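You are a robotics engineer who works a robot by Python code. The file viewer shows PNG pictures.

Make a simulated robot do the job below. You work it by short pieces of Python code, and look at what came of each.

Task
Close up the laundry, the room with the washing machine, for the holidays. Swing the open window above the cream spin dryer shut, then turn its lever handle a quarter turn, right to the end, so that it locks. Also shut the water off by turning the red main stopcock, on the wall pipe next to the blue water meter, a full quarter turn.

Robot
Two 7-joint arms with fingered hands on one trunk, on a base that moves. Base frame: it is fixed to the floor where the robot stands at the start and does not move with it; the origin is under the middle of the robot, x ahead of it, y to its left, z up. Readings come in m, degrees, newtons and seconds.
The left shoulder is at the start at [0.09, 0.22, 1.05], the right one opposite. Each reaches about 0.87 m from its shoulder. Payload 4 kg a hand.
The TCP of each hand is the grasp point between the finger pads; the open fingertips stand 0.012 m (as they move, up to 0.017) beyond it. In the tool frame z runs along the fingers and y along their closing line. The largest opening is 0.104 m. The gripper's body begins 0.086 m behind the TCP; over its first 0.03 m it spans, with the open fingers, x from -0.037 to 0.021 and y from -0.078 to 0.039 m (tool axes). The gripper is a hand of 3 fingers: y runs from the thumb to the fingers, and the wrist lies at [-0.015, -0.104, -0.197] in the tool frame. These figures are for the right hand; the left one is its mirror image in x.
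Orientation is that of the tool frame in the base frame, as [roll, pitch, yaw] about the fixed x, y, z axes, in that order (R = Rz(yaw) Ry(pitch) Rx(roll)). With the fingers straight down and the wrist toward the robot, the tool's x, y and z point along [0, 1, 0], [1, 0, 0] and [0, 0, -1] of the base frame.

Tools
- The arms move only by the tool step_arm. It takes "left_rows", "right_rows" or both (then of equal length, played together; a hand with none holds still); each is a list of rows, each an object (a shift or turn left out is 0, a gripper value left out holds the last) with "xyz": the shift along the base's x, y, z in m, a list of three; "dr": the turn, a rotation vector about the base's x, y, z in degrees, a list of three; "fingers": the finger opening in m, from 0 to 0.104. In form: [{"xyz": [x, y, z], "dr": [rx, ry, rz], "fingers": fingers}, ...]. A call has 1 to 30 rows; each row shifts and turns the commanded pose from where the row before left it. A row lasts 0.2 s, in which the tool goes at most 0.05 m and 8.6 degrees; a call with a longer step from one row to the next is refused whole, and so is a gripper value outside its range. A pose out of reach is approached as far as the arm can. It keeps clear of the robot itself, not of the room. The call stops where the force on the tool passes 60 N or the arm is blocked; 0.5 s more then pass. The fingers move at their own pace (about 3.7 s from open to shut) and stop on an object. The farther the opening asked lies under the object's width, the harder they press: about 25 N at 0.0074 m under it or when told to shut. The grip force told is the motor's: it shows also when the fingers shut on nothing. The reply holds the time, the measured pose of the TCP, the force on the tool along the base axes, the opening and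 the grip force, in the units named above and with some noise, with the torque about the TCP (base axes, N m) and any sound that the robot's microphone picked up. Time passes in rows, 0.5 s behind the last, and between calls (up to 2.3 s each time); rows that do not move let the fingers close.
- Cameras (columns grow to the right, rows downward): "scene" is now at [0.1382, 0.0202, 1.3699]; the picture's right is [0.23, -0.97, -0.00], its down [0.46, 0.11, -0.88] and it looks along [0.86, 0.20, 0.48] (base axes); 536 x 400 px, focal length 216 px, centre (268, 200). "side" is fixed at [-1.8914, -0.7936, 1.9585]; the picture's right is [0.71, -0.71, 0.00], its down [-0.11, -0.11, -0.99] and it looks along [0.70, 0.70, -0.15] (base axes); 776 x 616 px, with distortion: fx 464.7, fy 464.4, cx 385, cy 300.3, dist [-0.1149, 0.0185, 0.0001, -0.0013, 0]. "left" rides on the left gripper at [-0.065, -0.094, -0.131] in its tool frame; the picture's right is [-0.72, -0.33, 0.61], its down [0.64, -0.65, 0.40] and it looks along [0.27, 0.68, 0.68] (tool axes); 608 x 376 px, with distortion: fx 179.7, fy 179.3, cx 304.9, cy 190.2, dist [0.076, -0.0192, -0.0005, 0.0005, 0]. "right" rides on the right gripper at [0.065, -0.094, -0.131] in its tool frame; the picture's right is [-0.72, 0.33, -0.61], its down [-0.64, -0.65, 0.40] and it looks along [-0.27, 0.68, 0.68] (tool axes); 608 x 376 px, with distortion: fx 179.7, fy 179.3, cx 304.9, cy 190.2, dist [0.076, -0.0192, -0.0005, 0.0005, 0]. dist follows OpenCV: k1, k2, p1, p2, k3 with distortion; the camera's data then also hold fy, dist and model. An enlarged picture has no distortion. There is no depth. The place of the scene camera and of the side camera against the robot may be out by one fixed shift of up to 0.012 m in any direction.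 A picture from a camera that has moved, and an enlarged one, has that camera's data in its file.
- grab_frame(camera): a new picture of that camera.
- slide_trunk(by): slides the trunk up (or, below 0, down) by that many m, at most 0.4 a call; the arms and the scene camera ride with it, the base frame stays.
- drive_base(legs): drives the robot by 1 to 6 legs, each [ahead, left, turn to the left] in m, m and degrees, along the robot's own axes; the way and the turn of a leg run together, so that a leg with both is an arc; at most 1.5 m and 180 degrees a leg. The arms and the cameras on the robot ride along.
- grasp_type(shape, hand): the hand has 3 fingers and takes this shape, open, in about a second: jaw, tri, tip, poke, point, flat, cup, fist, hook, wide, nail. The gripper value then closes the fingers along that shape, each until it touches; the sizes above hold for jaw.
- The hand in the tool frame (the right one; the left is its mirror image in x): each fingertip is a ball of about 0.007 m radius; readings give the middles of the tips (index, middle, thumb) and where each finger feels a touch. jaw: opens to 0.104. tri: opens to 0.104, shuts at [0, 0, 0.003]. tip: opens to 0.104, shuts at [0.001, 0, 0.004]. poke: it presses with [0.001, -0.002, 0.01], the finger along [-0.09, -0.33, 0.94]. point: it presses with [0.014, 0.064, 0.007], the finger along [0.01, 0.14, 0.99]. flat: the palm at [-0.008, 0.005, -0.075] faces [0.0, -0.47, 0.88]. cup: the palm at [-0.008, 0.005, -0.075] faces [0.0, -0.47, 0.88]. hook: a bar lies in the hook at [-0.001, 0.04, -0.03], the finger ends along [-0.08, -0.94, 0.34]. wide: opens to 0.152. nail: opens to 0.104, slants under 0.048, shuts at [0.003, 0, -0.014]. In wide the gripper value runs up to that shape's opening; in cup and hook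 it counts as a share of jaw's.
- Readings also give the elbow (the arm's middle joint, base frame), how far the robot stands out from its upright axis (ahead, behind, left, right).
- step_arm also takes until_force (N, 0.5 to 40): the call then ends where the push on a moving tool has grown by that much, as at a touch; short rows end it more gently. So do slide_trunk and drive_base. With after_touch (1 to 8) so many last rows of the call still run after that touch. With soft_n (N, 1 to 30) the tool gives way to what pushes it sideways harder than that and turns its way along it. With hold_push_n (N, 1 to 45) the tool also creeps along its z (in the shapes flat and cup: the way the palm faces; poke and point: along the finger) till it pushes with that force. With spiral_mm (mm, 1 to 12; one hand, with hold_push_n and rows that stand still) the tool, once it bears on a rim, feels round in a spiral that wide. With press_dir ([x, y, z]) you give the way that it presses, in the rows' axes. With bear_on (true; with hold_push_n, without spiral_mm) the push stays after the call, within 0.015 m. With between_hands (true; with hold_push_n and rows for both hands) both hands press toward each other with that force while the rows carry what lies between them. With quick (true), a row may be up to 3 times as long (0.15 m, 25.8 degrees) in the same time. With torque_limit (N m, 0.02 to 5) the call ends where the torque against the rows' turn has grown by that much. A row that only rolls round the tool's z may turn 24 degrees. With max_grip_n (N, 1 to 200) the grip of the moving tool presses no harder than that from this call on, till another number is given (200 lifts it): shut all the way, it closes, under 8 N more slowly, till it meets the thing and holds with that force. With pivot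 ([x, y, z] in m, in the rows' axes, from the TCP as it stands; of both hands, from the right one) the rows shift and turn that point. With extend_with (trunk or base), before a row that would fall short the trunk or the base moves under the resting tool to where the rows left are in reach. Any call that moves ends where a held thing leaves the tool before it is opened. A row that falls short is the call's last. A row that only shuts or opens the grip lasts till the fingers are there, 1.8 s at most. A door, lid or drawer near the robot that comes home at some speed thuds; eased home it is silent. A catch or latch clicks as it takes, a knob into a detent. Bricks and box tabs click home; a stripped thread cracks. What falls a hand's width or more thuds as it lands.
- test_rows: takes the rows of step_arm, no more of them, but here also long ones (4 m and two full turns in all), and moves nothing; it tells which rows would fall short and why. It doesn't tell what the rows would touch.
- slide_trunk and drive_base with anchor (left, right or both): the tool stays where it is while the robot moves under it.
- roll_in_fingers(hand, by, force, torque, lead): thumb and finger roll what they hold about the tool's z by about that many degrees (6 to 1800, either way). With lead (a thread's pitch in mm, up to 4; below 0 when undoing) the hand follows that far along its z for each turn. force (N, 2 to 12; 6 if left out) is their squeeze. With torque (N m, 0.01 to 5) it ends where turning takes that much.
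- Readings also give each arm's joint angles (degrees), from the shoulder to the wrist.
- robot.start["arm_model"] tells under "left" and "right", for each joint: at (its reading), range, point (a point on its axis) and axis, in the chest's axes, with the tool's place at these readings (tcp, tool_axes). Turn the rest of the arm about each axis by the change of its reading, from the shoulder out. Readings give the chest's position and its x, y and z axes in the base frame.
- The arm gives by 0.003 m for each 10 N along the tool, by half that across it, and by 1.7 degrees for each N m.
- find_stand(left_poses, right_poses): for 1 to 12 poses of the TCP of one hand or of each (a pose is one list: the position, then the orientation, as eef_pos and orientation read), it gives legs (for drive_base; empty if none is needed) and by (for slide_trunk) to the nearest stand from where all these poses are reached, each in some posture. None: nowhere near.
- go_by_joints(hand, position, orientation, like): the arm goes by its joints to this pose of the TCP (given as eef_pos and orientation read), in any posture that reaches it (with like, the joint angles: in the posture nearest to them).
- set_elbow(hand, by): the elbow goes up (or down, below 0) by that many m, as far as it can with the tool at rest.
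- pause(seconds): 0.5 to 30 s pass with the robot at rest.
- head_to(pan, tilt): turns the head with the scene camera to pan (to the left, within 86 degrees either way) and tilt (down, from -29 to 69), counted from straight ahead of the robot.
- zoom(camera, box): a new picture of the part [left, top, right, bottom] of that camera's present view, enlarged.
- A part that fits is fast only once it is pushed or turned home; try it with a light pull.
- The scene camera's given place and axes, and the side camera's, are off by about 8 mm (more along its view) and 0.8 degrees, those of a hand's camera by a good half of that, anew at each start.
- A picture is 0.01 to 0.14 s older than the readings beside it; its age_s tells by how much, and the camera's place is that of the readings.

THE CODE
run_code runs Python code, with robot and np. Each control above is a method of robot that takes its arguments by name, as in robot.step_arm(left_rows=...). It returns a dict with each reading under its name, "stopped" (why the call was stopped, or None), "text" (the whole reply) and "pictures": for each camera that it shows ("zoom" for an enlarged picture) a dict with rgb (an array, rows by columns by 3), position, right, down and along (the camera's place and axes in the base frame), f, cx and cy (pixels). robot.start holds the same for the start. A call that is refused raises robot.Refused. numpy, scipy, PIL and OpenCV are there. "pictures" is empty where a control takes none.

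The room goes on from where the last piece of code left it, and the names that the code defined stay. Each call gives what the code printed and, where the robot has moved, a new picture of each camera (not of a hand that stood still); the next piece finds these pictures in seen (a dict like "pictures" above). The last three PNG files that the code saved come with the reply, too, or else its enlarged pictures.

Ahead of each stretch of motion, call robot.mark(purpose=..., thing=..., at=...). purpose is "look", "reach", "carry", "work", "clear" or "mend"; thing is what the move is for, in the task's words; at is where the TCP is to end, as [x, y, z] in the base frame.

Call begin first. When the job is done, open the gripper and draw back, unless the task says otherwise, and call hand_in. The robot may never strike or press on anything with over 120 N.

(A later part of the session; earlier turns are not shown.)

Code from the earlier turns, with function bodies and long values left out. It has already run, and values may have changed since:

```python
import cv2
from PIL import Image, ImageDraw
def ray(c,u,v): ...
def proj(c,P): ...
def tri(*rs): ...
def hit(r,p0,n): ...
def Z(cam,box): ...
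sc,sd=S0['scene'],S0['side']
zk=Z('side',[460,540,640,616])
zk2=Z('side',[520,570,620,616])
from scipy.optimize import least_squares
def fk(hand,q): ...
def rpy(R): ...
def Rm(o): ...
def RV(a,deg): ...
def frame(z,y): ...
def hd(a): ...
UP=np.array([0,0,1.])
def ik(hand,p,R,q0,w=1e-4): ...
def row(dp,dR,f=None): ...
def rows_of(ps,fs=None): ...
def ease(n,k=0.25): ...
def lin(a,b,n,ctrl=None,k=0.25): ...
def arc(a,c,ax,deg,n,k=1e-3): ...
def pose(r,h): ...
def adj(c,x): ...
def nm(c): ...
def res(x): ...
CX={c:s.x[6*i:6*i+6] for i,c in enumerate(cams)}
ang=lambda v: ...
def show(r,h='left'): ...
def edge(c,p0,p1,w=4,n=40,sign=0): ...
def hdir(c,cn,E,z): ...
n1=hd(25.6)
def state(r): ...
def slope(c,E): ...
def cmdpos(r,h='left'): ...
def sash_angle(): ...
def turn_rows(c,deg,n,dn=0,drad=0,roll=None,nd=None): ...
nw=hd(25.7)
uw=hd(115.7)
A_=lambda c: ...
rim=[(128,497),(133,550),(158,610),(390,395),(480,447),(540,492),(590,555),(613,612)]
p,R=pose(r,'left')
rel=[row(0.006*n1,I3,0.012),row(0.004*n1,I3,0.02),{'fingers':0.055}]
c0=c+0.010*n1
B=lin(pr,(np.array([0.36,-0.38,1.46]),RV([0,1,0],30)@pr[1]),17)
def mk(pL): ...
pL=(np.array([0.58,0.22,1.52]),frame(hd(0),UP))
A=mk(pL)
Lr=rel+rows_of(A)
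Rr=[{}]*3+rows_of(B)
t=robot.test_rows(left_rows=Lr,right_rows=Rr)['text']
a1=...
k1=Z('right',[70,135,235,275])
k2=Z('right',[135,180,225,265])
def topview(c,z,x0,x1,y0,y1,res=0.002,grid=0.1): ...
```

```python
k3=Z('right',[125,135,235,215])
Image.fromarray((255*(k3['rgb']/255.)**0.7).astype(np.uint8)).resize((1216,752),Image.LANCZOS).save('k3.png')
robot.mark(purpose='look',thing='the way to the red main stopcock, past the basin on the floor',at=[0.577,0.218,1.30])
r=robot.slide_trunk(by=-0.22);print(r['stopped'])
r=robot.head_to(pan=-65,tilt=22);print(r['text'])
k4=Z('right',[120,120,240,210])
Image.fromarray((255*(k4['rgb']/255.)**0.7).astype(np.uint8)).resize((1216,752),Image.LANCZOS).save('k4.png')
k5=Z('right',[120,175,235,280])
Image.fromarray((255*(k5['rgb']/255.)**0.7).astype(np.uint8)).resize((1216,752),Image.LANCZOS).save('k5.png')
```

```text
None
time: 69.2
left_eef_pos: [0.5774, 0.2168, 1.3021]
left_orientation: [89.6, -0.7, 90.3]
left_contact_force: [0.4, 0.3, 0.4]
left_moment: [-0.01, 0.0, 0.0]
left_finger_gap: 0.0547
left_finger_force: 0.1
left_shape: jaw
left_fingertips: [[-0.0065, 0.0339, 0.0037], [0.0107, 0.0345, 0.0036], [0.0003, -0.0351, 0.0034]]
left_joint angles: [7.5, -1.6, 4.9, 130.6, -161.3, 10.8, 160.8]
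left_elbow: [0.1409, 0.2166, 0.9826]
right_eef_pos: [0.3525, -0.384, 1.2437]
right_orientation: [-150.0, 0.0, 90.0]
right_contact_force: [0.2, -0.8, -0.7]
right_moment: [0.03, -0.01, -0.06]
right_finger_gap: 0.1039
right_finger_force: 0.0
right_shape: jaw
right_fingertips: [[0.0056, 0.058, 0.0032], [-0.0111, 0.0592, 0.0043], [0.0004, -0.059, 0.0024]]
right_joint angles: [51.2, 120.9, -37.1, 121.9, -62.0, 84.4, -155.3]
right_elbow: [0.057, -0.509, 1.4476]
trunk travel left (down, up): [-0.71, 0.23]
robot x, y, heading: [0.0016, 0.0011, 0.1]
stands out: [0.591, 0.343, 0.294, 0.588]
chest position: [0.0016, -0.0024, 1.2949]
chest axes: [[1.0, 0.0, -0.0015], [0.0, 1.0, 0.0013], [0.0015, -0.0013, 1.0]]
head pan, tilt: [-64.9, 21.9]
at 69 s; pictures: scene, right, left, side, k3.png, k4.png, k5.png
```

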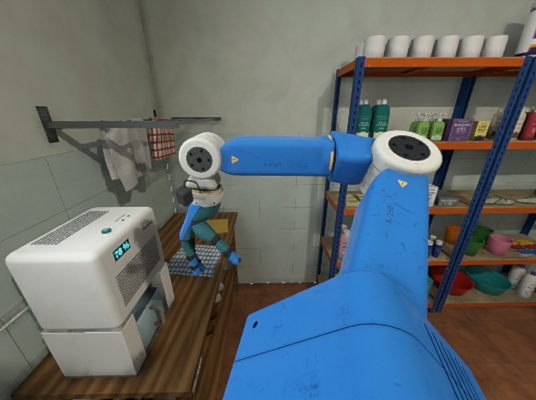

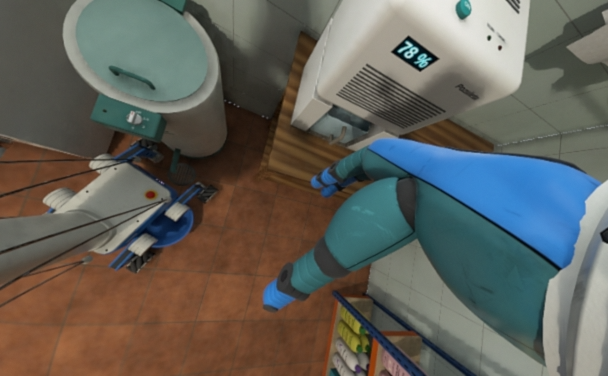

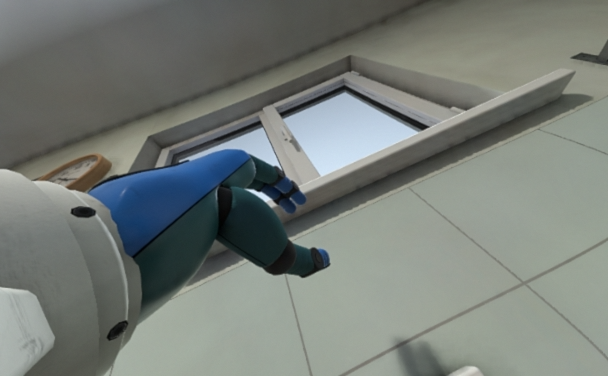

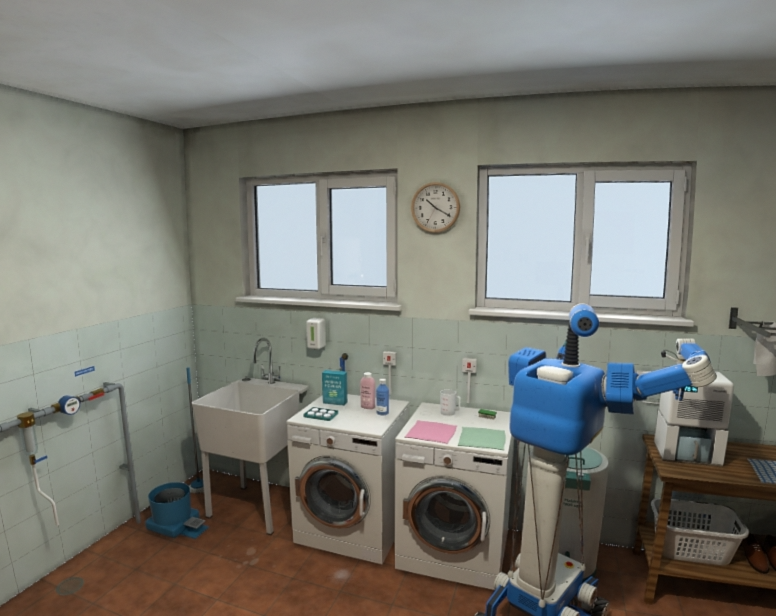

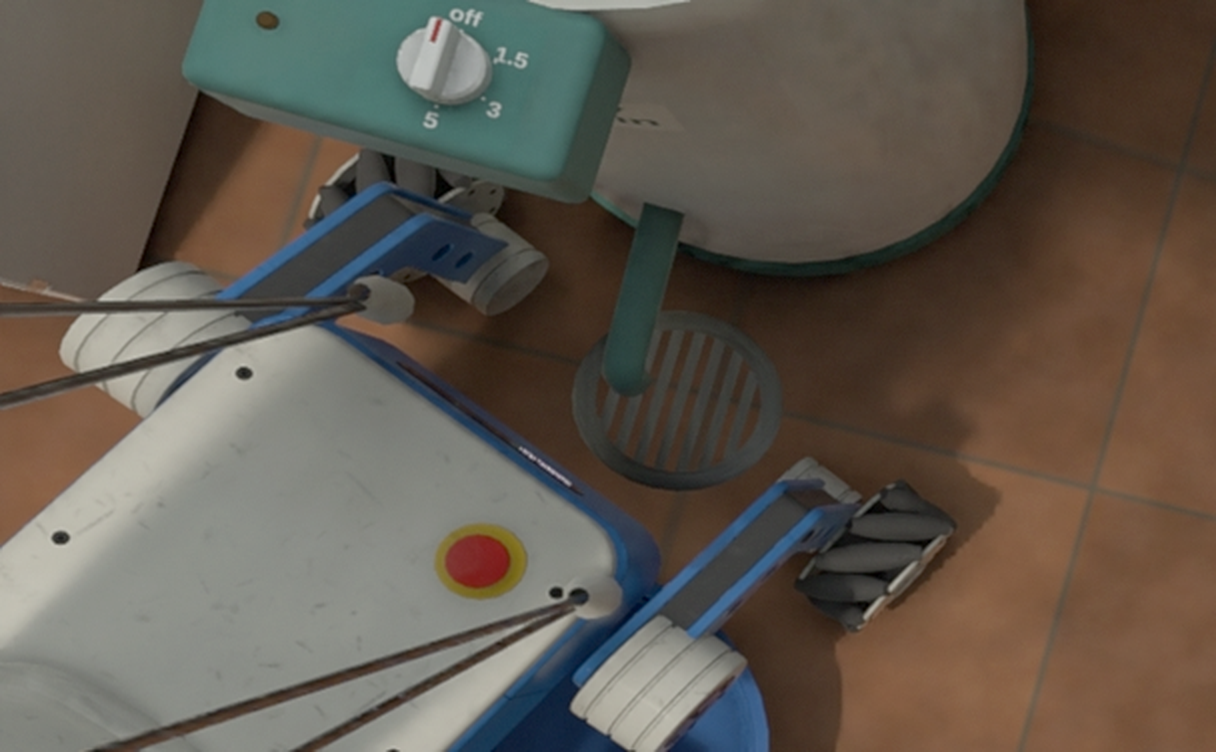

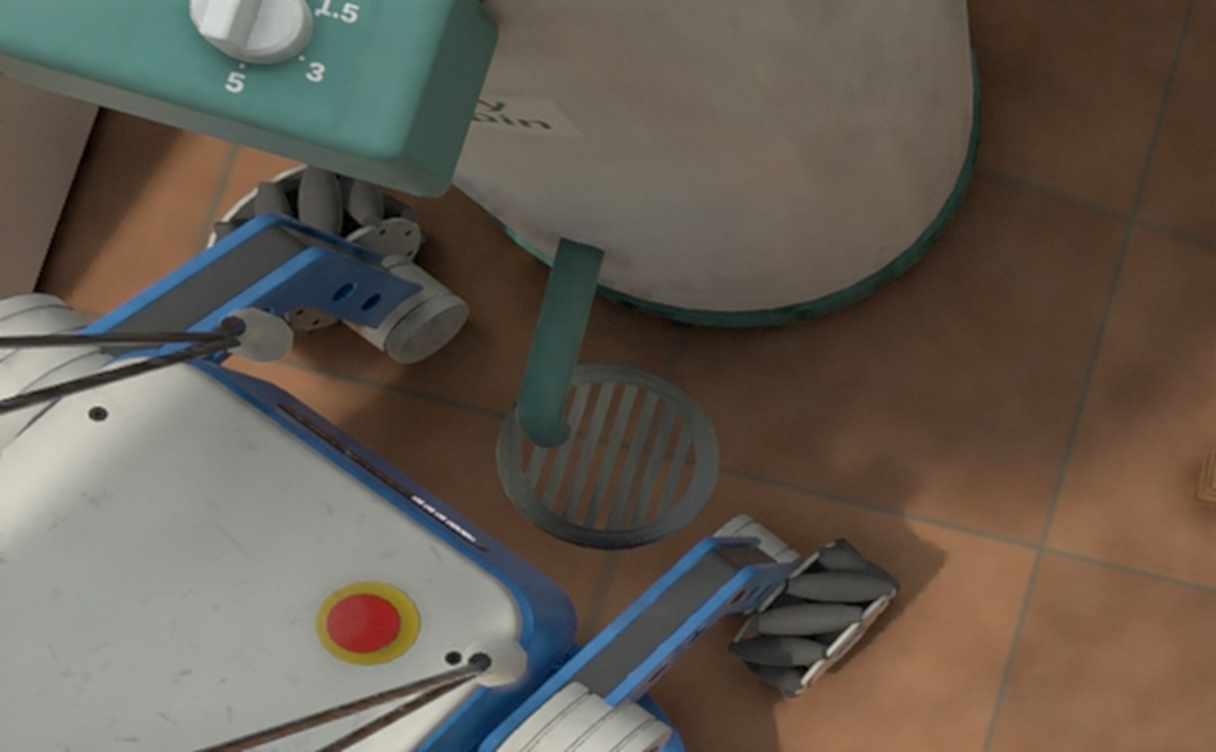

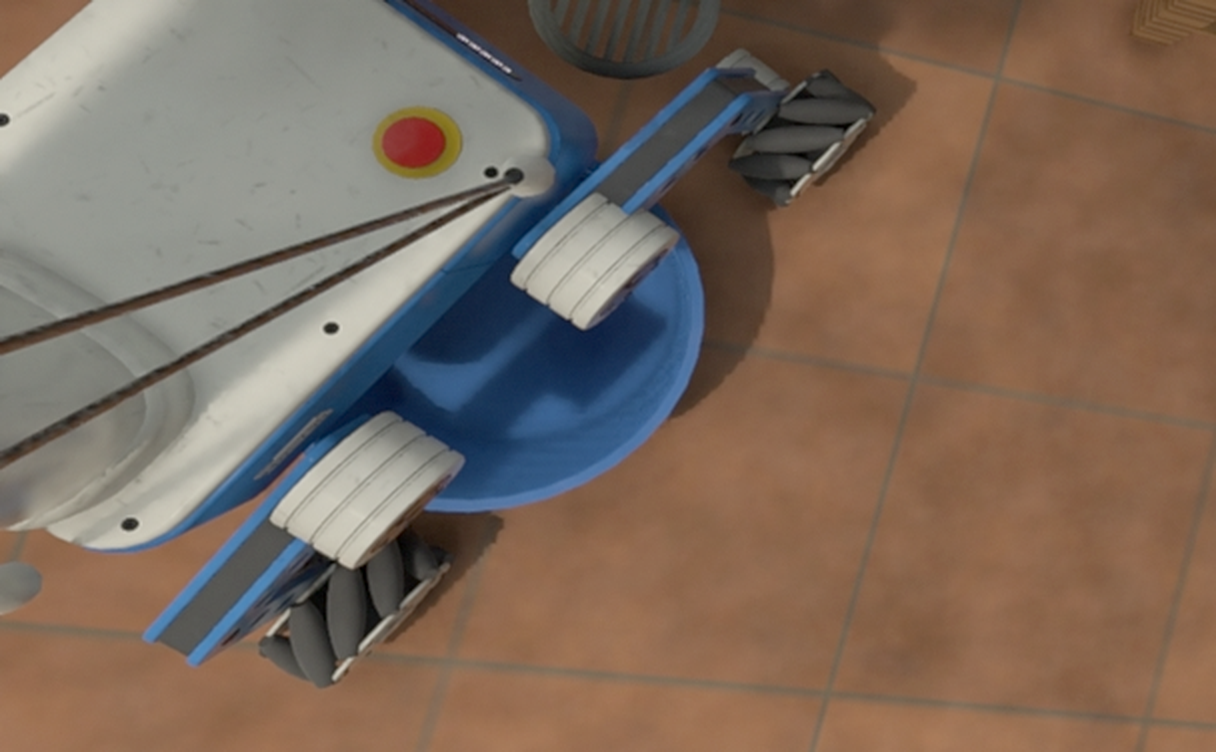

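```python
h2=lambda c,u,v:('right',c,u/2-.25,v/2-.25)
ob={'estop':[h2(k4,363,622),h2(k3,477,567),('side',zk2,359,70)],
's_fr':[h2(k4,454,658),h2(k3,556,593),('side',zk2,427,105)],
's_mr':[h2(k5,331,328),('side',zk2,349,209)],
's_rr':[h2(k5,129,524),('side',zk2,250,341)],
's_fl':[h2(k4,98,414),h2(k3,244,373)],
'kr_o':[h2(k4,747,568),('side',zk2,587,208)],
'kr_i':[h2(k4,711,538),('side',zk2,532,180)],
'kl_o':[h2(k4,268,214),h2(k3,385,183)],
'kl_i':[h2(k4,316,249),h2(k3,425,215)],
'root':[h2(k4,581,243),h2(k3,663,208),('side',zk,440,222)],
}
ks=list(ob)
def res2(x):
    X={'right':x[:6],'side':CX['side']+x[6:12]};q=dict(zip(ks,x[12:].reshape(-1,3)))
    o=list(x[:3]/0.004)+list(x[3:6]/np.radians(.35))+list(x[6:9]/0.005)+list(x[9:12]/np.radians(.2))
    for k in ks:
        for cn,c,u,v in ob[k]:o+=list((proj(adj(c,X[cn]),q[k])-[u,v])/(1.0 if cn=='right' else 2))
    for a,b in [('s_fr','s_fl'),('kr_o','kl_o'),('kr_i','kl_i')]:o+=list((q[a]*[1,-1,1]-q[b]+[0,0.002,0])/0.001)
    for a in ('s_mr','s_rr'):o+=list((q[a]-q['s_fr'])[1:]/0.001)
    return np.array(o)
x0=np.r_[np.zeros(12),np.concatenate([hit(ray(*ob[k][0][1:]),[0,0,.3],UP) for k in ks])]
s=least_squares(res2,x0,loss='soft_l1',x_scale=.01);print(s.cost,s.x[:3],np.degrees(s.x[3:6]),np.degrees(s.x[9:12]))
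CX['right']=s.x[:6];SX=CX['side']+s.x[6:12]
for k,w in zip(ks,s.x[12:].reshape(-1,3)):print(k,w)
rr=lambda c,u,v:ray(adj(c,CX['right']),u/2-.25,v/2-.25)
dr=hit(rr(k4,607,455),[0,0,.003],UP);print('drain',dr)
for nm_,uv in {'root':(581,243),'elbow':(541,423),'front':(538,443),'mouth':(552,428)}.items():
    w=hit(rr(k4,*uv),dr,uw);print(nm_,w,w@nw)
rim2=[(660,207),(693,255),(704,320),(690,385),(640,448),(560,494),(490,511),(430,511)]
def fr(x):
    W=np.array([hit(ray(adj(zk2,SX),*uv),[0,0,x[3]],UP) for uv in rim]+[hit(rr(k5,*uv),[0,0,x[3]],UP) for uv in rim2])[:,:2]
    return np.linalg.norm(W-x[:2],axis=1)-x[2]
s_=least_squares(fr,[0,-.13,.15,.1]);bas=s_.x;print('basin',bas,np.abs(s_.fun).max(),bas[:2]@nw[:2],bas[:2]@uw[:2],dr@uw)
for nm_,(c,uvs) in {'FR':(k5,[(825,70),(876,112),(785,207),(728,165),(738,48)]),'RR':(k5,[(448,556),(330,688),(260,645)]),'FL':(k4,[(468,305),(412,363),(440,333)])}.items():
    print(nm_,[hit(rr(c,*uv),[0,0,.06],UP)[:2] for uv in uvs])
W=np.array([hit(rr(k4,*uv),[0,0,.02],UP) for uv in [(505,232),(620,305),(740,327),(860,298),(950,210),(981,100)]])[:,:2]
s_=least_squares(lambda x:np.linalg.norm(W-x[:2],axis=1)-x[2],[.5,.1,.18]);spn=s_.x;print('spinner',spn,spn[:2]@uw[:2])
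print('washer side',[hit(rr(k4,*uv),[0,0,.01],UP)@uw for uv in [(100,105),(35,290)]])
sc3=adj(seen['scene'],CX['scene']);rc=adj(seen['right'],CX['right']);sdc=adj(sd,CX['side'])
for nm_,uv in {'wallR':(280,283),'shelfleg':(330,300),'shelfleg2':(434,312)}.items():
    w=hit(ray(sc3,*uv),[0,0,0],UP);print(nm_,w,w@nw,w@uw)
w=hit(ray(sc3,47,124),0.793*nw,nw);print('rack root',w,w@uw);w2=hit(ray(sc3,176,124),w,uw);print('rack tip',w2,w2@nw)
w=hit(ray(rc,258,174),[0,0,0],UP);print('table leg',w,w@nw,w@uw)
```

```text
10.777494965840543 [-0.0003 -0.0014 -0.0004] [ 0.0461  0.3698 -0.1603] [-0.0159  0.0322 -0.021 ]
estop [ 0.1257 -0.0602  0.3402]
s_fr [ 0.1367 -0.1029  0.3328]
s_mr [ 0.0066 -0.1031  0.3329]
s_rr [-0.1427 -0.1027  0.3334]
s_fl [0.1371 0.1046 0.3326]
kr_o [ 0.2651 -0.1695  0.2141]
kr_i [ 0.2655 -0.1378  0.216 ]
kl_o [0.2651 0.1716 0.2141]
kl_i [0.2652 0.1401 0.2161]
root [0.3658 0.0426 0.2204]
drain [ 0.2572 -0.0113  0.003 ]
root [0.3661 0.0411 0.2235] 0.34767437277697766
elbow [ 0.2591 -0.0104  0.1887] 0.22892117409536
front [ 0.2472 -0.0161  0.1817] 0.21580804089321523
mouth [ 0.259  -0.0104  0.1618] 0.22882951256951328
basin [-0.0045 -0.1355  0.1516  0.093 ] 0.002732730510129594 -0.06279716654405236 -0.12016653733734567 -0.12170917193695013
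FR [array([ 0.313 , -0.1835]), array([ 0.3107, -0.2403]), array([ 0.1978, -0.2387]), array([ 0.1984, -0.1797]), array([ 0.2828, -0.1184])]
RR [array([-0.1747, -0.232 ]), array([-0.2968, -0.235 ]), array([-0.294 , -0.1749])]
FL [array([0.2863, 0.1109]), array([0.2313, 0.1077]), array([0.2592, 0.1098])]
spinner [0.5318 0.1198 0.1909] -0.12268380223027962
washer side [np.float64(0.23015198607734585), np.float64(0.22933528571943093)]
wallR [ 0.6887 -1.6396  0.    ] -0.09041499448956745 -1.7760657135718871
shelfleg [ 0.2096 -1.6338  0.    ] -0.5196234748585891 -1.5630751688711793
shelfleg2 [-0.5974 -1.8698  0.    ] -1.349177424743144 -1.4257262779590791
rack root [ 1.1146 -0.4873  1.504 ] -0.9224836050353119
rack tip [ 0.719  -0.6777  1.503 ] 0.3539836477246312
table leg [ 0.5776 -0.3613  0.    ] 0.3637380242207582 -0.576034766497865
at 69 s; pictures: none, as the robot has not moved
```

```python
from scipy.optimize import differential_evolution,minimize
def step(P,l,s=1.):
    a,b,t=l[0]*s,l[1]*s,np.radians(l[2])*s
    if abs(t)<1e-6:dx,dy=a,b
    else: dx,dy=(a*np.sin(t)-b*(1-np.cos(t)))/t,(a*(1-np.cos(t))+b*np.sin(t))/t
    h=np.radians(P[2]);return np.array([P[0]+dx*np.cos(h)-dy*np.sin(h),P[1]+dx*np.sin(h)+dy*np.cos(h),P[2]+l[2]*s])
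def mir(L):return np.array(L+[[a,b,-d,-c] for a,b,c,d in L])
LOW=mir([[.195,.313,.177,.24],[.222,.288,.11,.177],[-.299,-.176,.174,.238],[-.272,-.205,.11,.174]])
MID=mir([[.06,.276,.138,.172],[-.26,-.05,.138,.172],[-.175,.175,0,.135],[.07,.17,.135,.215],[-.16,-.03,.135,.215]])
HAND=np.array([[.0,.45,-.5,-.3]])
def rd(Rc,pts):
    dx=np.maximum(Rc[:,None,0]-pts[None,:,0],pts[None,:,0]-Rc[:,None,1]);dy=np.maximum(Rc[:,None,2]-pts[None,:,1],pts[None,:,1]-Rc[:,None,3])
    return (np.hypot(np.maximum(dx,0),np.maximum(dy,0))+np.minimum(np.maximum(dx,dy),0)).min()
NU=lambda L:np.array([a*nw[:2]+b*uw[:2] for a,b in L])
ALL=np.r_[LOW,MID]
OB={'basin':(LOW,bas[None,:2],0.152),'spout':(MID,NU([(a,-0.1217) for a in np.arange(.229,.35,.015)]),0.016),'spinner':(ALL,spn[None,:2],0.191),
'washer':(ALL,NU([(0.188,0.228+a) for a in np.arange(0,.6,.015)]+[(0.188+a,0.228) for a in np.arange(0,.4,.015)]),0.0),
'table':(ALL,NU([(0.33,-.54-a) for a in np.arange(0,.6,.02)]+[(0.33+a,-.54) for a in np.arange(0,.2,.02)]),0.02),
'rack':(HAND,NU([(0.35,-.9-a) for a in np.arange(0,.7,.04)]),0.06)}
def clear(P):
    h=np.radians(P[2]);M=np.array([[np.cos(h),-np.sin(h)],[np.sin(h),np.cos(h)]])
    return np.array([rd(Rc,(pts-P[:2])@M)-rad for Rc,pts,rad in OB.values()])
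def path(P,legs,n=16):
    o=[]
    for l in legs:
        o+=[step(P,l,s) for s in np.arange(1,n+1)/n];P=o[-1]
    return np.array(o)
def relb(P):
    h=np.radians(P[2]);M=np.array([[np.cos(h),-np.sin(h)],[np.sin(h),np.cos(h)]]);return (OB['basin'][1][0]-P[:2])@M
P0=np.array(r['robot x, y, heading']);print(dict(zip(OB,clear(P0).round(3))))
def cost(x):
    ps=path(P0,x.reshape(-1,3)*[1,1,100],12);C=np.array([clear(p) for p in ps]).min(1)
    return np.log(np.exp(-C/0.002).sum())*0.002+max(0,0.42-relb(ps[-1])[1])+0.003*np.abs(x).sum()
best=None
for x0 in ([0,-.1,.1,0,-.15,.05,0,-.35,0],[0,-.08,0,0,-.15,.15,0,-.35,0],[0,-.15,-.1,0,-.15,-.2,0,-.3,0],[0,-.1,0,-.05,-.15,0,0,-.35,0]):
    o=minimize(cost,np.array(x0,float),method='SLSQP',options={'maxiter':120,'ftol':1e-7})
    legs=o.x.reshape(-1,3)*[1,1,100];ps=path(P0,legs,40);C=np.array([clear(p) for p in ps])
    print(o.fun,legs.round(3).tolist(),C.min(0),ps[-1],relb(ps[-1]))
```

```text
{'basin': np.float64(0.022), 'spout': np.float64(0.067), 'spinner': np.float64(0.034), 'washer': np.float64(0.071), 'table': np.float64(0.221), 'rack': np.float64(0.24)}
-0.02341262004325952 [[-0.073, -0.146, 2.74], [0.046, 0.109, 9.346], [0.0, -1.551, -2.33]] [0.0242 0.0016 0.0354 0.0541 0.1584 0.0879] [ 0.2598 -1.555   9.8554] [-0.0174  1.4438]
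-0.020075760771470313 [[-0.063, -0.121, -0.002], [-0.0, -0.0, 12.791], [0.114, -0.648, 0.634]] [0.024  0.0204 0.035  0.0738 0.0884 0.0419] [ 0.1974 -0.7245 13.5234] [-0.0585  0.6199]
0.03133745761432039 [[-0.002, -0.139, -12.694], [0.005, -0.133, -18.34], [0.005, -0.283, 0.528]] [ 0.0054 -0.0318  0.0033  0.0746  0.2162  0.2382] [ -0.1998  -0.508  -30.406 ] [-0.0201  0.4201]
-0.023398623433940367 [[-0.073, -0.146, 2.478], [0.046, 0.112, 9.07], [-0.0, -1.557, -2.295]] [0.0242 0.0011 0.0354 0.0533 0.1616 0.0941] [ 0.2471 -1.5598  9.3534] [-0.0168  1.4463]
at 69 s; pictures: none, as the robot has not moved
```

```python
def cost(x,P0=P0):
    ps=path(P0,x.reshape(-1,3)*[1,1,100],36);C=np.array([clear(p) for p in ps]);C[:,5]-=0.04;C=C.min(1)
    return np.log(np.exp(-C/0.001).sum())*0.001+max(0,0.44-relb(ps[-1])[1])+0.003*np.sum(x**2)
for x0 in ([-.06,-.12,.05,.08,-.5,.1],[-.06,-.12,.12,.08,-.5,0],[-.07,-.15,0,.03,-.45,0]):
    o=minimize(cost,np.array(x0,float),method='SLSQP',bounds=[(-.2,.2),(-.3,0),(-.3,.3),(-.2,.2),(-.55,0),(-.3,.4)],options={'maxiter':80,'ftol':1e-7})
    legs=o.x.reshape(-1,3)*[1,1,100];ps=path(P0,legs,100);C=np.array([clear(p) for p in ps])
    print(o.fun,legs.round(3).tolist(),C.min(0),C.argmin(0),ps[-1],relb(ps[-1]))
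```

```text
-0.020391138512252605 [[-0.065, -0.165, 15.416], [0.065, -0.42, -5.781]] [0.0224 0.0224 0.0352 0.0722 0.1189 0.066 ] [  0 122   0   0 199 178] [ 0.1141 -0.5661  9.7356] [-0.0441  0.4445]
-0.020374340865023443 [[-0.075, -0.132, 12.088], [0.086, -0.449, -1.563]] [0.0225 0.0223 0.0352 0.0719 0.1227 0.0671] [  0 126   0   0 199 183] [ 0.1146 -0.5609 10.6247] [-0.0386  0.44  ]
-0.020354441979070888 [[-0.051, -0.21, 15.423], [0.062, -0.434, -7.258]] [0.0224 0.0224 0.0349 0.0727 0.1048 0.0677] [  0 111   0   0 199 164] [ 0.13   -0.625   8.2652] [-0.0627  0.5037]
at 69 s; pictures: none, as the robot has not moved
```

```python
robot.mark(purpose='reach',thing='red main stopcock (drive out sideways over the basin on the floor)',at=[-1.29,2.10,1.0])
r=robot.drive_base(legs=[[-0.07,-0.135,12.0]]);print(r['stopped'],r['robot x, y, heading'],step(P0,[-0.07,-0.135,12.0]));print(r['text'].split('\n')[-3:],r['time'])
P1=np.array(r['robot x, y, heading']);print(dict(zip(OB,clear(P1).round(3))))
k6=Z('right',[60,105,250,280])
Image.fromarray((255*(k6['rgb']/255.)**0.7).astype(np.uint8)).resize((1216,752),Image.LANCZOS).save('k6.png')
k7=Z('side',[460,540,640,616]);Image.fromarray(k7['rgb']).save('k7.png')
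```

```text
None [-0.0558, -0.1415, 11.9] [-0.0536 -0.1403 12.1   ]
['chest position: [-0.0525, -0.1439, 1.2943]', 'chest axes: [[0.9784, 0.2066, -0.0016], [-0.2066, 0.9784, 0.0031], [0.0022, -0.0027, 1.0]]', 'head pan, tilt: [-64.9, 22.0]'] 71.3
{'basin': np.float64(0.048), 'spout': np.float64(0.079), 'spinner': np.float64(0.128), 'washer': np.float64(0.153), 'table': np.float64(0.214), 'rack': np.float64(0.189)}
at 71 s; pictures: scene, right, left, side, k6.png, k7.png
```

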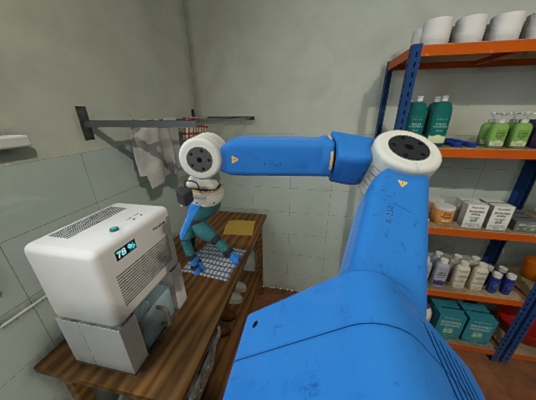

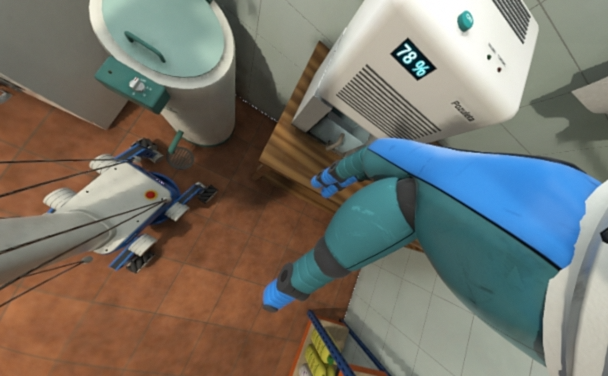

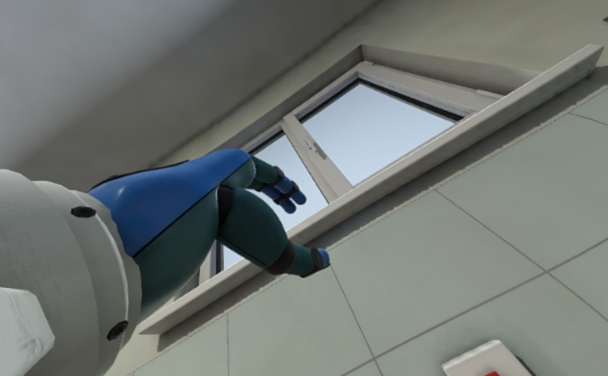

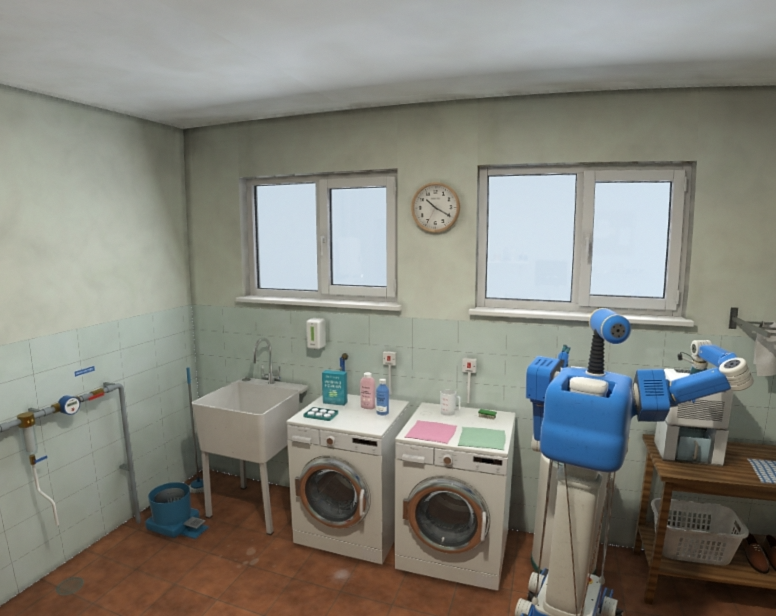

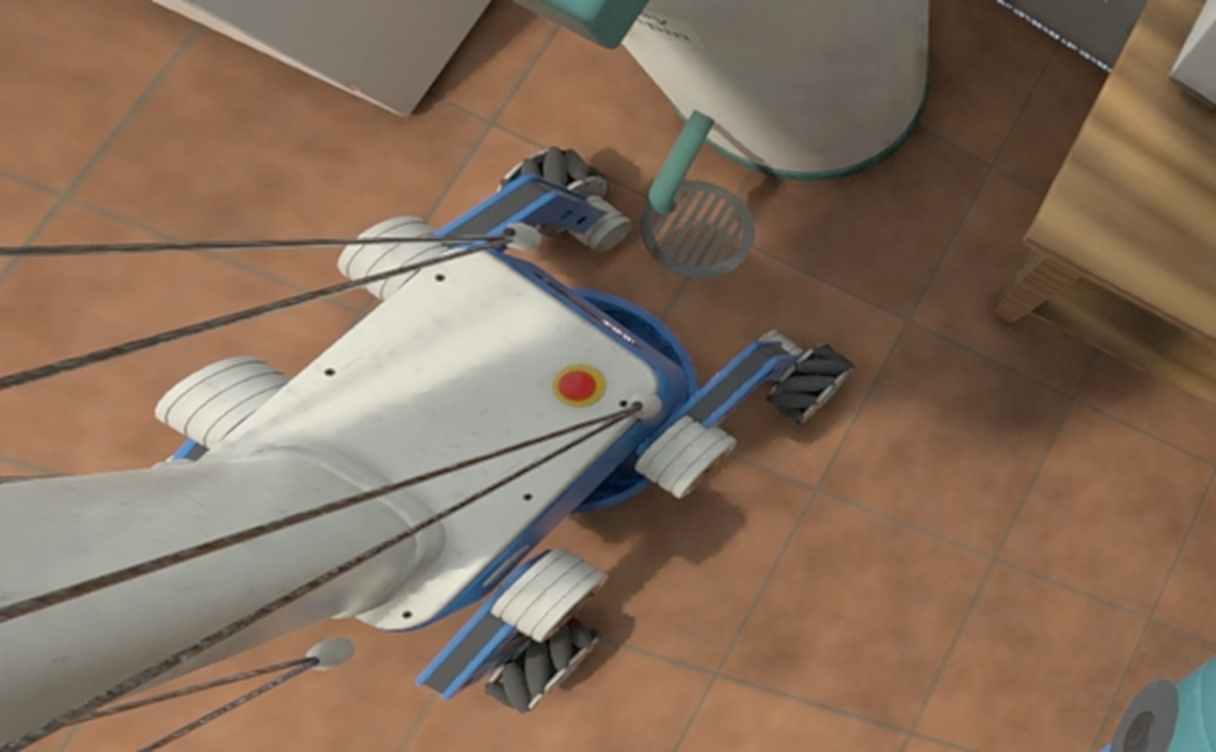

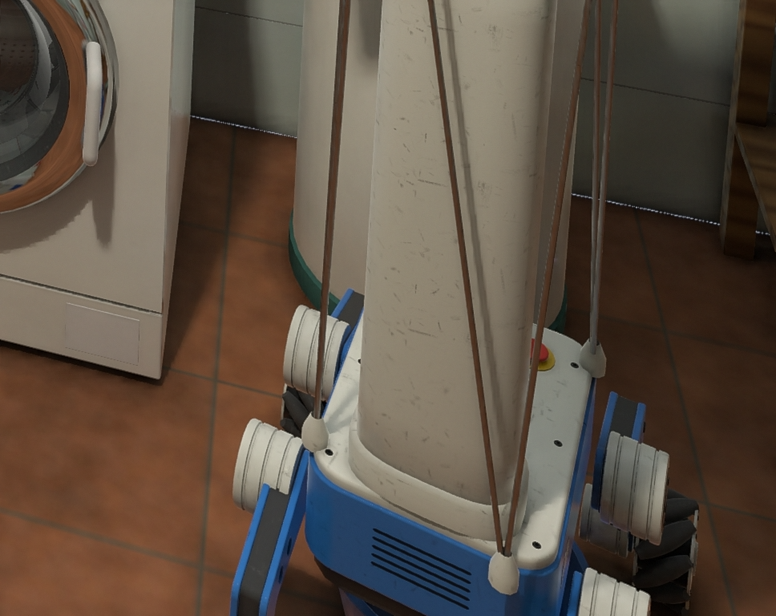

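```python
print('drain',hit(rr(k6,697,228),[0,0,.003],UP),dr)
print('elbow',tri(rr(k6,661,199),rr(k4,541,423)),hit(rr(k6,661,199),dr,uw))
W=np.array([hit(rr(k6,*uv),[0,0,.093],UP) for uv in [(580,288),(635,304),(680,345),(697,385),(640,493),(585,513)]])[:,:2]
print(np.linalg.norm(W-bas[:2],axis=1))
for a in (0.08,0.085,0.09,0.095,0.10):
    C=np.array([clear(p) for p in path(P1,[[a,-0.44,0]],100)]);print(a,C.min(0))
k8=Z('scene',[60,90,270,200])
```

```text
drain [ 0.2576 -0.0016  0.003 ] [ 0.2572 -0.0113  0.003 ]
elbow (array([ 0.2697, -0.0513,  0.3498]), [0.0003, 0.0003]) [ 0.261  -0.0094  0.2175]
[0.1612 0.1582 0.1504 0.1474 0.1424 0.1427]
0.08 [0.0217 0.0228 0.1008 0.1576 0.1307 0.0603]
0.085 [0.0234 0.0215 0.0991 0.1576 0.1261 0.056 ]
0.09 [0.0222 0.0203 0.0973 0.1576 0.1215 0.0517]
0.095 [0.0191 0.019  0.0954 0.1576 0.1169 0.0474]
0.1 [0.016  0.0177 0.0936 0.1576 0.1124 0.0431]
at 71 s; pictures: 140_zoom.png
```

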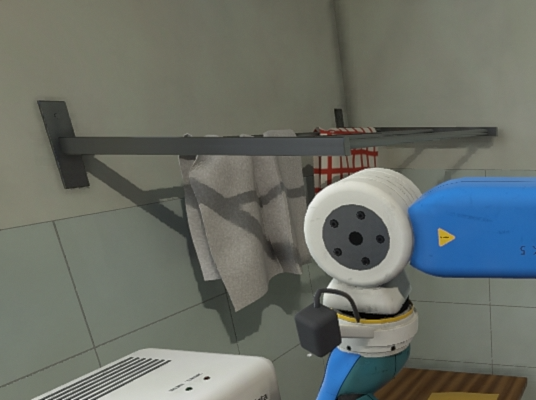

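```python
c8=adj(k8,CX['scene']);w=hit(ray(c8,62,146),0.793*nw,nw);w2=hit(ray(c8,347,146),w,uw);print(w,w@uw,w2,w2@nw)
if w2@nw>0.33:
    r=robot.drive_base(legs=[[0.084,-0.44,0.0]]);print(r['stopped'],r['robot x, y, heading'],step(P1,[0.084,-0.44,0]));print(r['text'].split('\n')[-3:],r['time'])
    P2=np.array(r['robot x, y, heading']);print(dict(zip(OB,clear(P2).round(3))))
    k6=Z('right',[30,105,250,280])
    Image.fromarray((255*(k6['rgb']/255.)**0.7).astype(np.uint8)).resize((1216,752),Image.LANCZOS).save('k6.png')
    k7=Z('side',[520,570,620,616]);im=Image.fromarray(k7['rgb']);d=ImageDraw.Draw(im)
    for u,v in rim:d.ellipse([u-3,v-3,u+3,v+3],fill='yellow')
    im.save('k7.png')
```

```text
[ 1.1144 -0.487   1.5003] -0.9220564166915405 [ 0.7097 -0.6817  1.5033] 0.3438584787984496
None [0.1132, -0.554, 11.4] [ 0.1171 -0.5547 11.9   ]
['chest position: [0.1176, -0.5584, 1.295]', 'chest axes: [[0.9792, 0.2031, -0.0015], [-0.2031, 0.9792, 0.0021], [0.0019, -0.0018, 1.0]]', 'head pan, tilt: [-64.9, 21.9]'] 74.7
{'basin': np.float64(0.09), 'spout': np.float64(0.284), 'spinner': np.float64(0.218), 'washer': np.float64(0.597), 'table': np.float64(0.129), 'rack': np.float64(0.067)}
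at 75 s; pictures: scene, right, left, side, k6.png, k7.png
```

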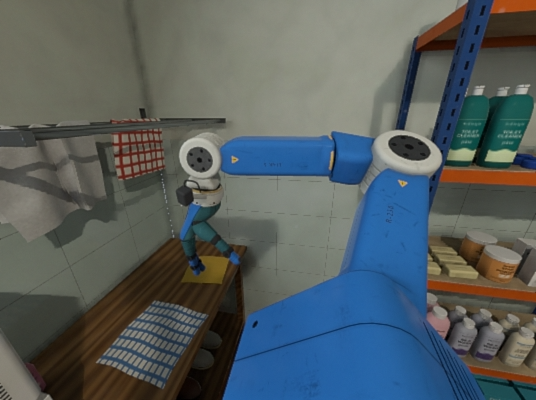

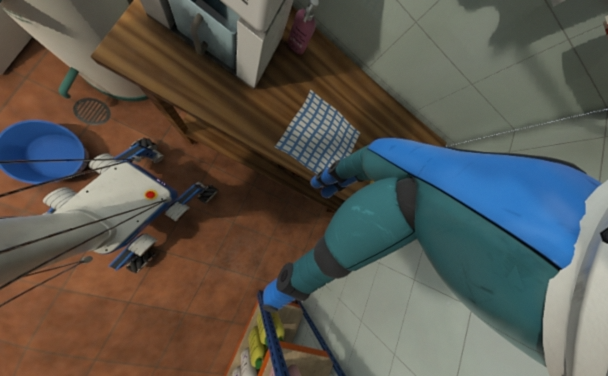

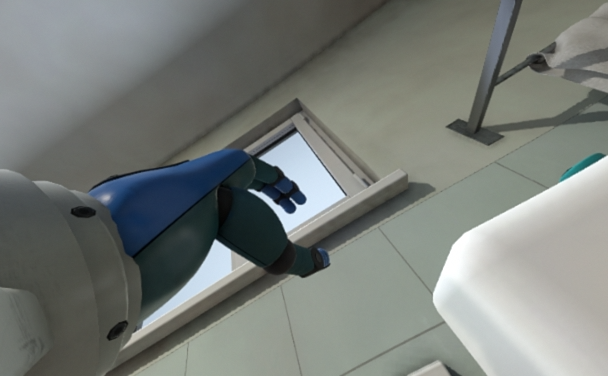

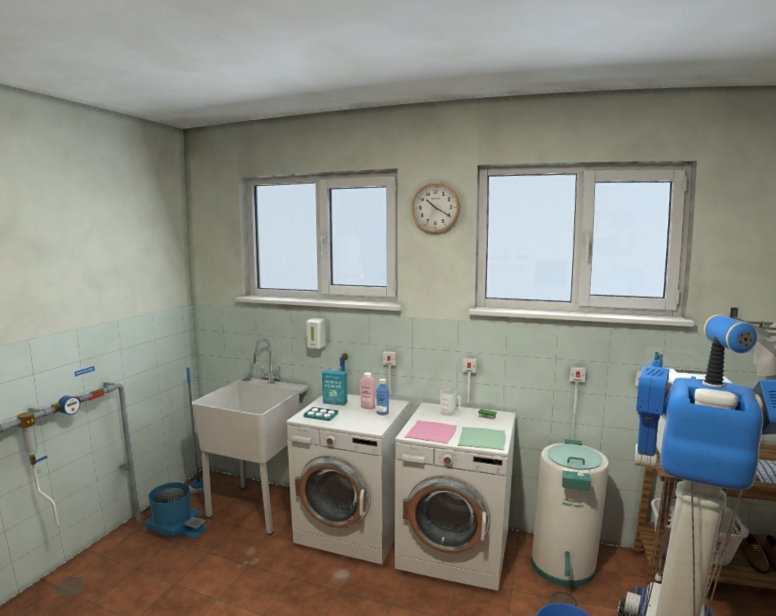

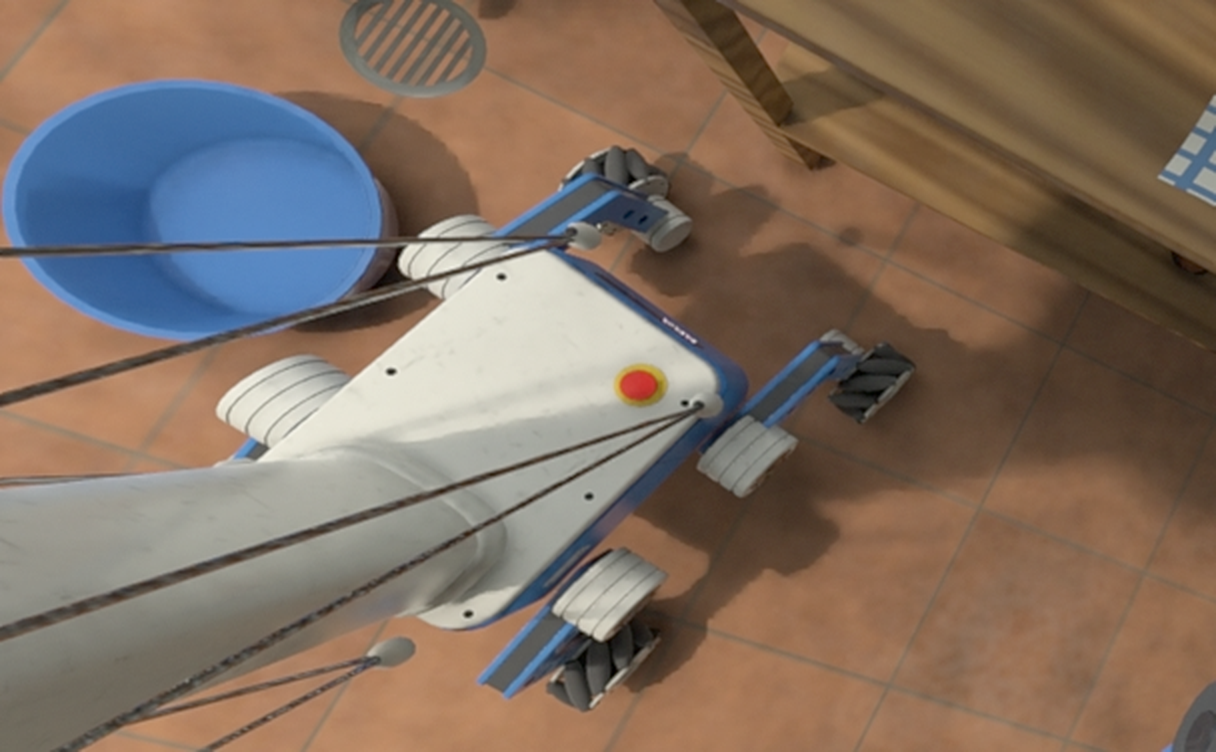

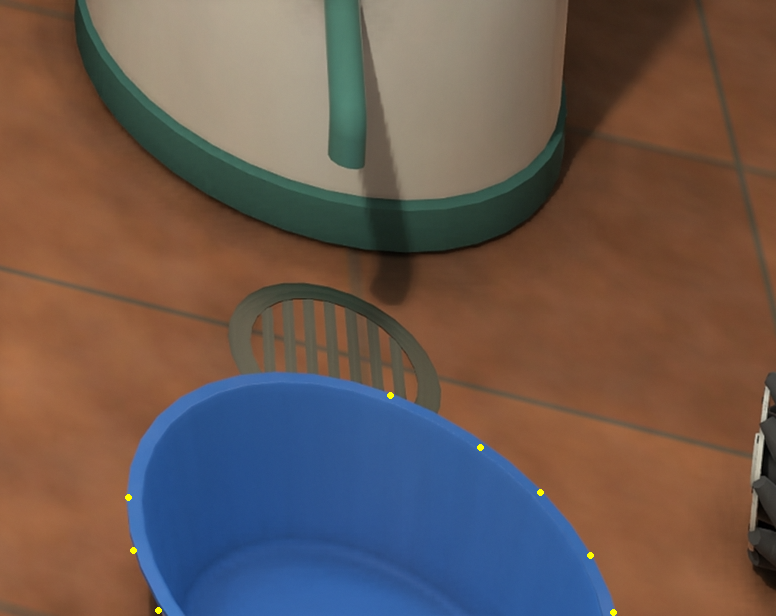

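```python
robot.mark(purpose='look',thing='the way to the red main stopcock',at=[float(x) for x in r['right_eef_pos']])
r=robot.head_to(pan=84,tilt=35)
def W_(P,v):return RV(UP,P[2])@np.array(v,float)+[P[0],P[1],0]
cz=r['chest position'][2];Rb=RV(UP,P2[2])
for X in (0.66,0.72):
  for Y in (-0.15,-0.28):
    for dz in (0.0,-0.12):
        hb=W_(P2,[X,Y,cz+dz]);g=W_(P2,[X,Y+0.075,cz+dz]);Rg=Rb@frame([1,0,0],UP);ax=Rb[:,0]
        A=lin(pose(r,'right'),(g-0.08*ax,Rg),12)+[(g,Rg)]
        o=[]
        for sg in (-1,1):
            o.append(robot.test_rows(right_rows=rows_of(A+arc(A[-1],hb,ax,sg*100,12)[1:]))['text'].split('\n')[0][:110])
        print(X,Y,dz,o)
```

```text
0.66 -0.15 0.0 ['right hand would fall short: row 5, 6, 7, 8, 9, 10, 11, 12, 13, 14, 15, 16, 17, 18, 19, 20, 21, 22, 23, 24, 25', 'right hand would fall short: row 5, 6, 7, 8, 9, 10, 11, 12, 13, 14, 15, 16, 17, 18, 19, 20, 21, 22, 23, 24, 25']
0.66 -0.15 -0.12 ['right hand would fall short: row 5, 6, 7, 8, 9, 10, 11, 12, 13, 14, 15, 16, 17, 18, 19, 20, 21, 22, 23, 24, 25', 'right hand would fall short: row 5, 6, 7, 8, 9, 10, 11, 12, 13, 14, 15, 16, 17, 18, 19, 20, 21, 22, 23, 24, 25']
0.66 -0.28 0.0 ['right hand would fall short: row 6, 7, 8, 9, 10, 11, 12, 13, 14, 15, 16, 17, 18, 19, 20, 21, 22, 23, 24, 25 (r', 'right hand would fall short: row 6, 7, 8, 9, 10, 11, 12, 13, 14, 15, 16, 17, 18, 19, 20, 21, 22, 23, 24, 25 (r']
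0.66 -0.28 -0.12 ['right hand would fall short: row 5, 6, 7, 8, 9, 10, 11, 12, 13, 14, 15, 16, 17, 18, 19, 20, 21, 22, 23, 24, 25', 'right hand would fall short: row 5, 6, 7, 8, 9, 10, 11, 12, 13, 14, 15, 16, 17, 18, 19, 20, 21, 22, 23, 24, 25']
0.72 -0.15 0.0 ['right hand would fall short: row 8, 9, 10, 11, 12, 13, 14, 15, 16, 17, 18, 19, 20, 21, 22, 23, 24, 25 (row 8: ', 'right hand would fall short: row 8, 9, 10, 11, 12, 13, 14, 15, 16, 17, 18, 19, 20, 21, 22, 23, 24, 25 (row 8: ']
0.72 -0.15 -0.12 ['right hand would fall short: row 6, 7, 8, 9, 10, 11, 12, 13, 14, 15, 16, 17, 18, 19, 20, 21, 22, 23, 24, 25 (r', 'right hand would fall short: row 6, 7, 8, 9, 10, 11, 12, 13, 14, 15, 16, 17, 18, 19, 20, 21, 22, 23, 24, 25 (r']
0.72 -0.28 0.0 ['right hand would fall short: row 8, 9, 10, 11, 12, 13, 14, 15, 16, 17, 18, 19, 20, 21, 22, 23, 24, 25 (row 8: ', 'right hand would fall short: row 8, 9, 10, 11, 12, 13, 14, 15, 16, 17, 18, 19, 20, 21, 22, 23, 24, 25 (row 8: ']
0.72 -0.28 -0.12 ['right hand would fall short: row 6, 7, 8, 9, 10, 11, 12, 13, 14, 15, 16, 17, 18, 19, 20, 21, 22, 23, 24, 25 (r', 'right hand would fall short: row 6, 7, 8, 9, 10, 11, 12, 13, 14, 15, 16, 17, 18, 19, 20, 21, 22, 23, 24, 25 (r']
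at 77 s; pictures: scene, side
```

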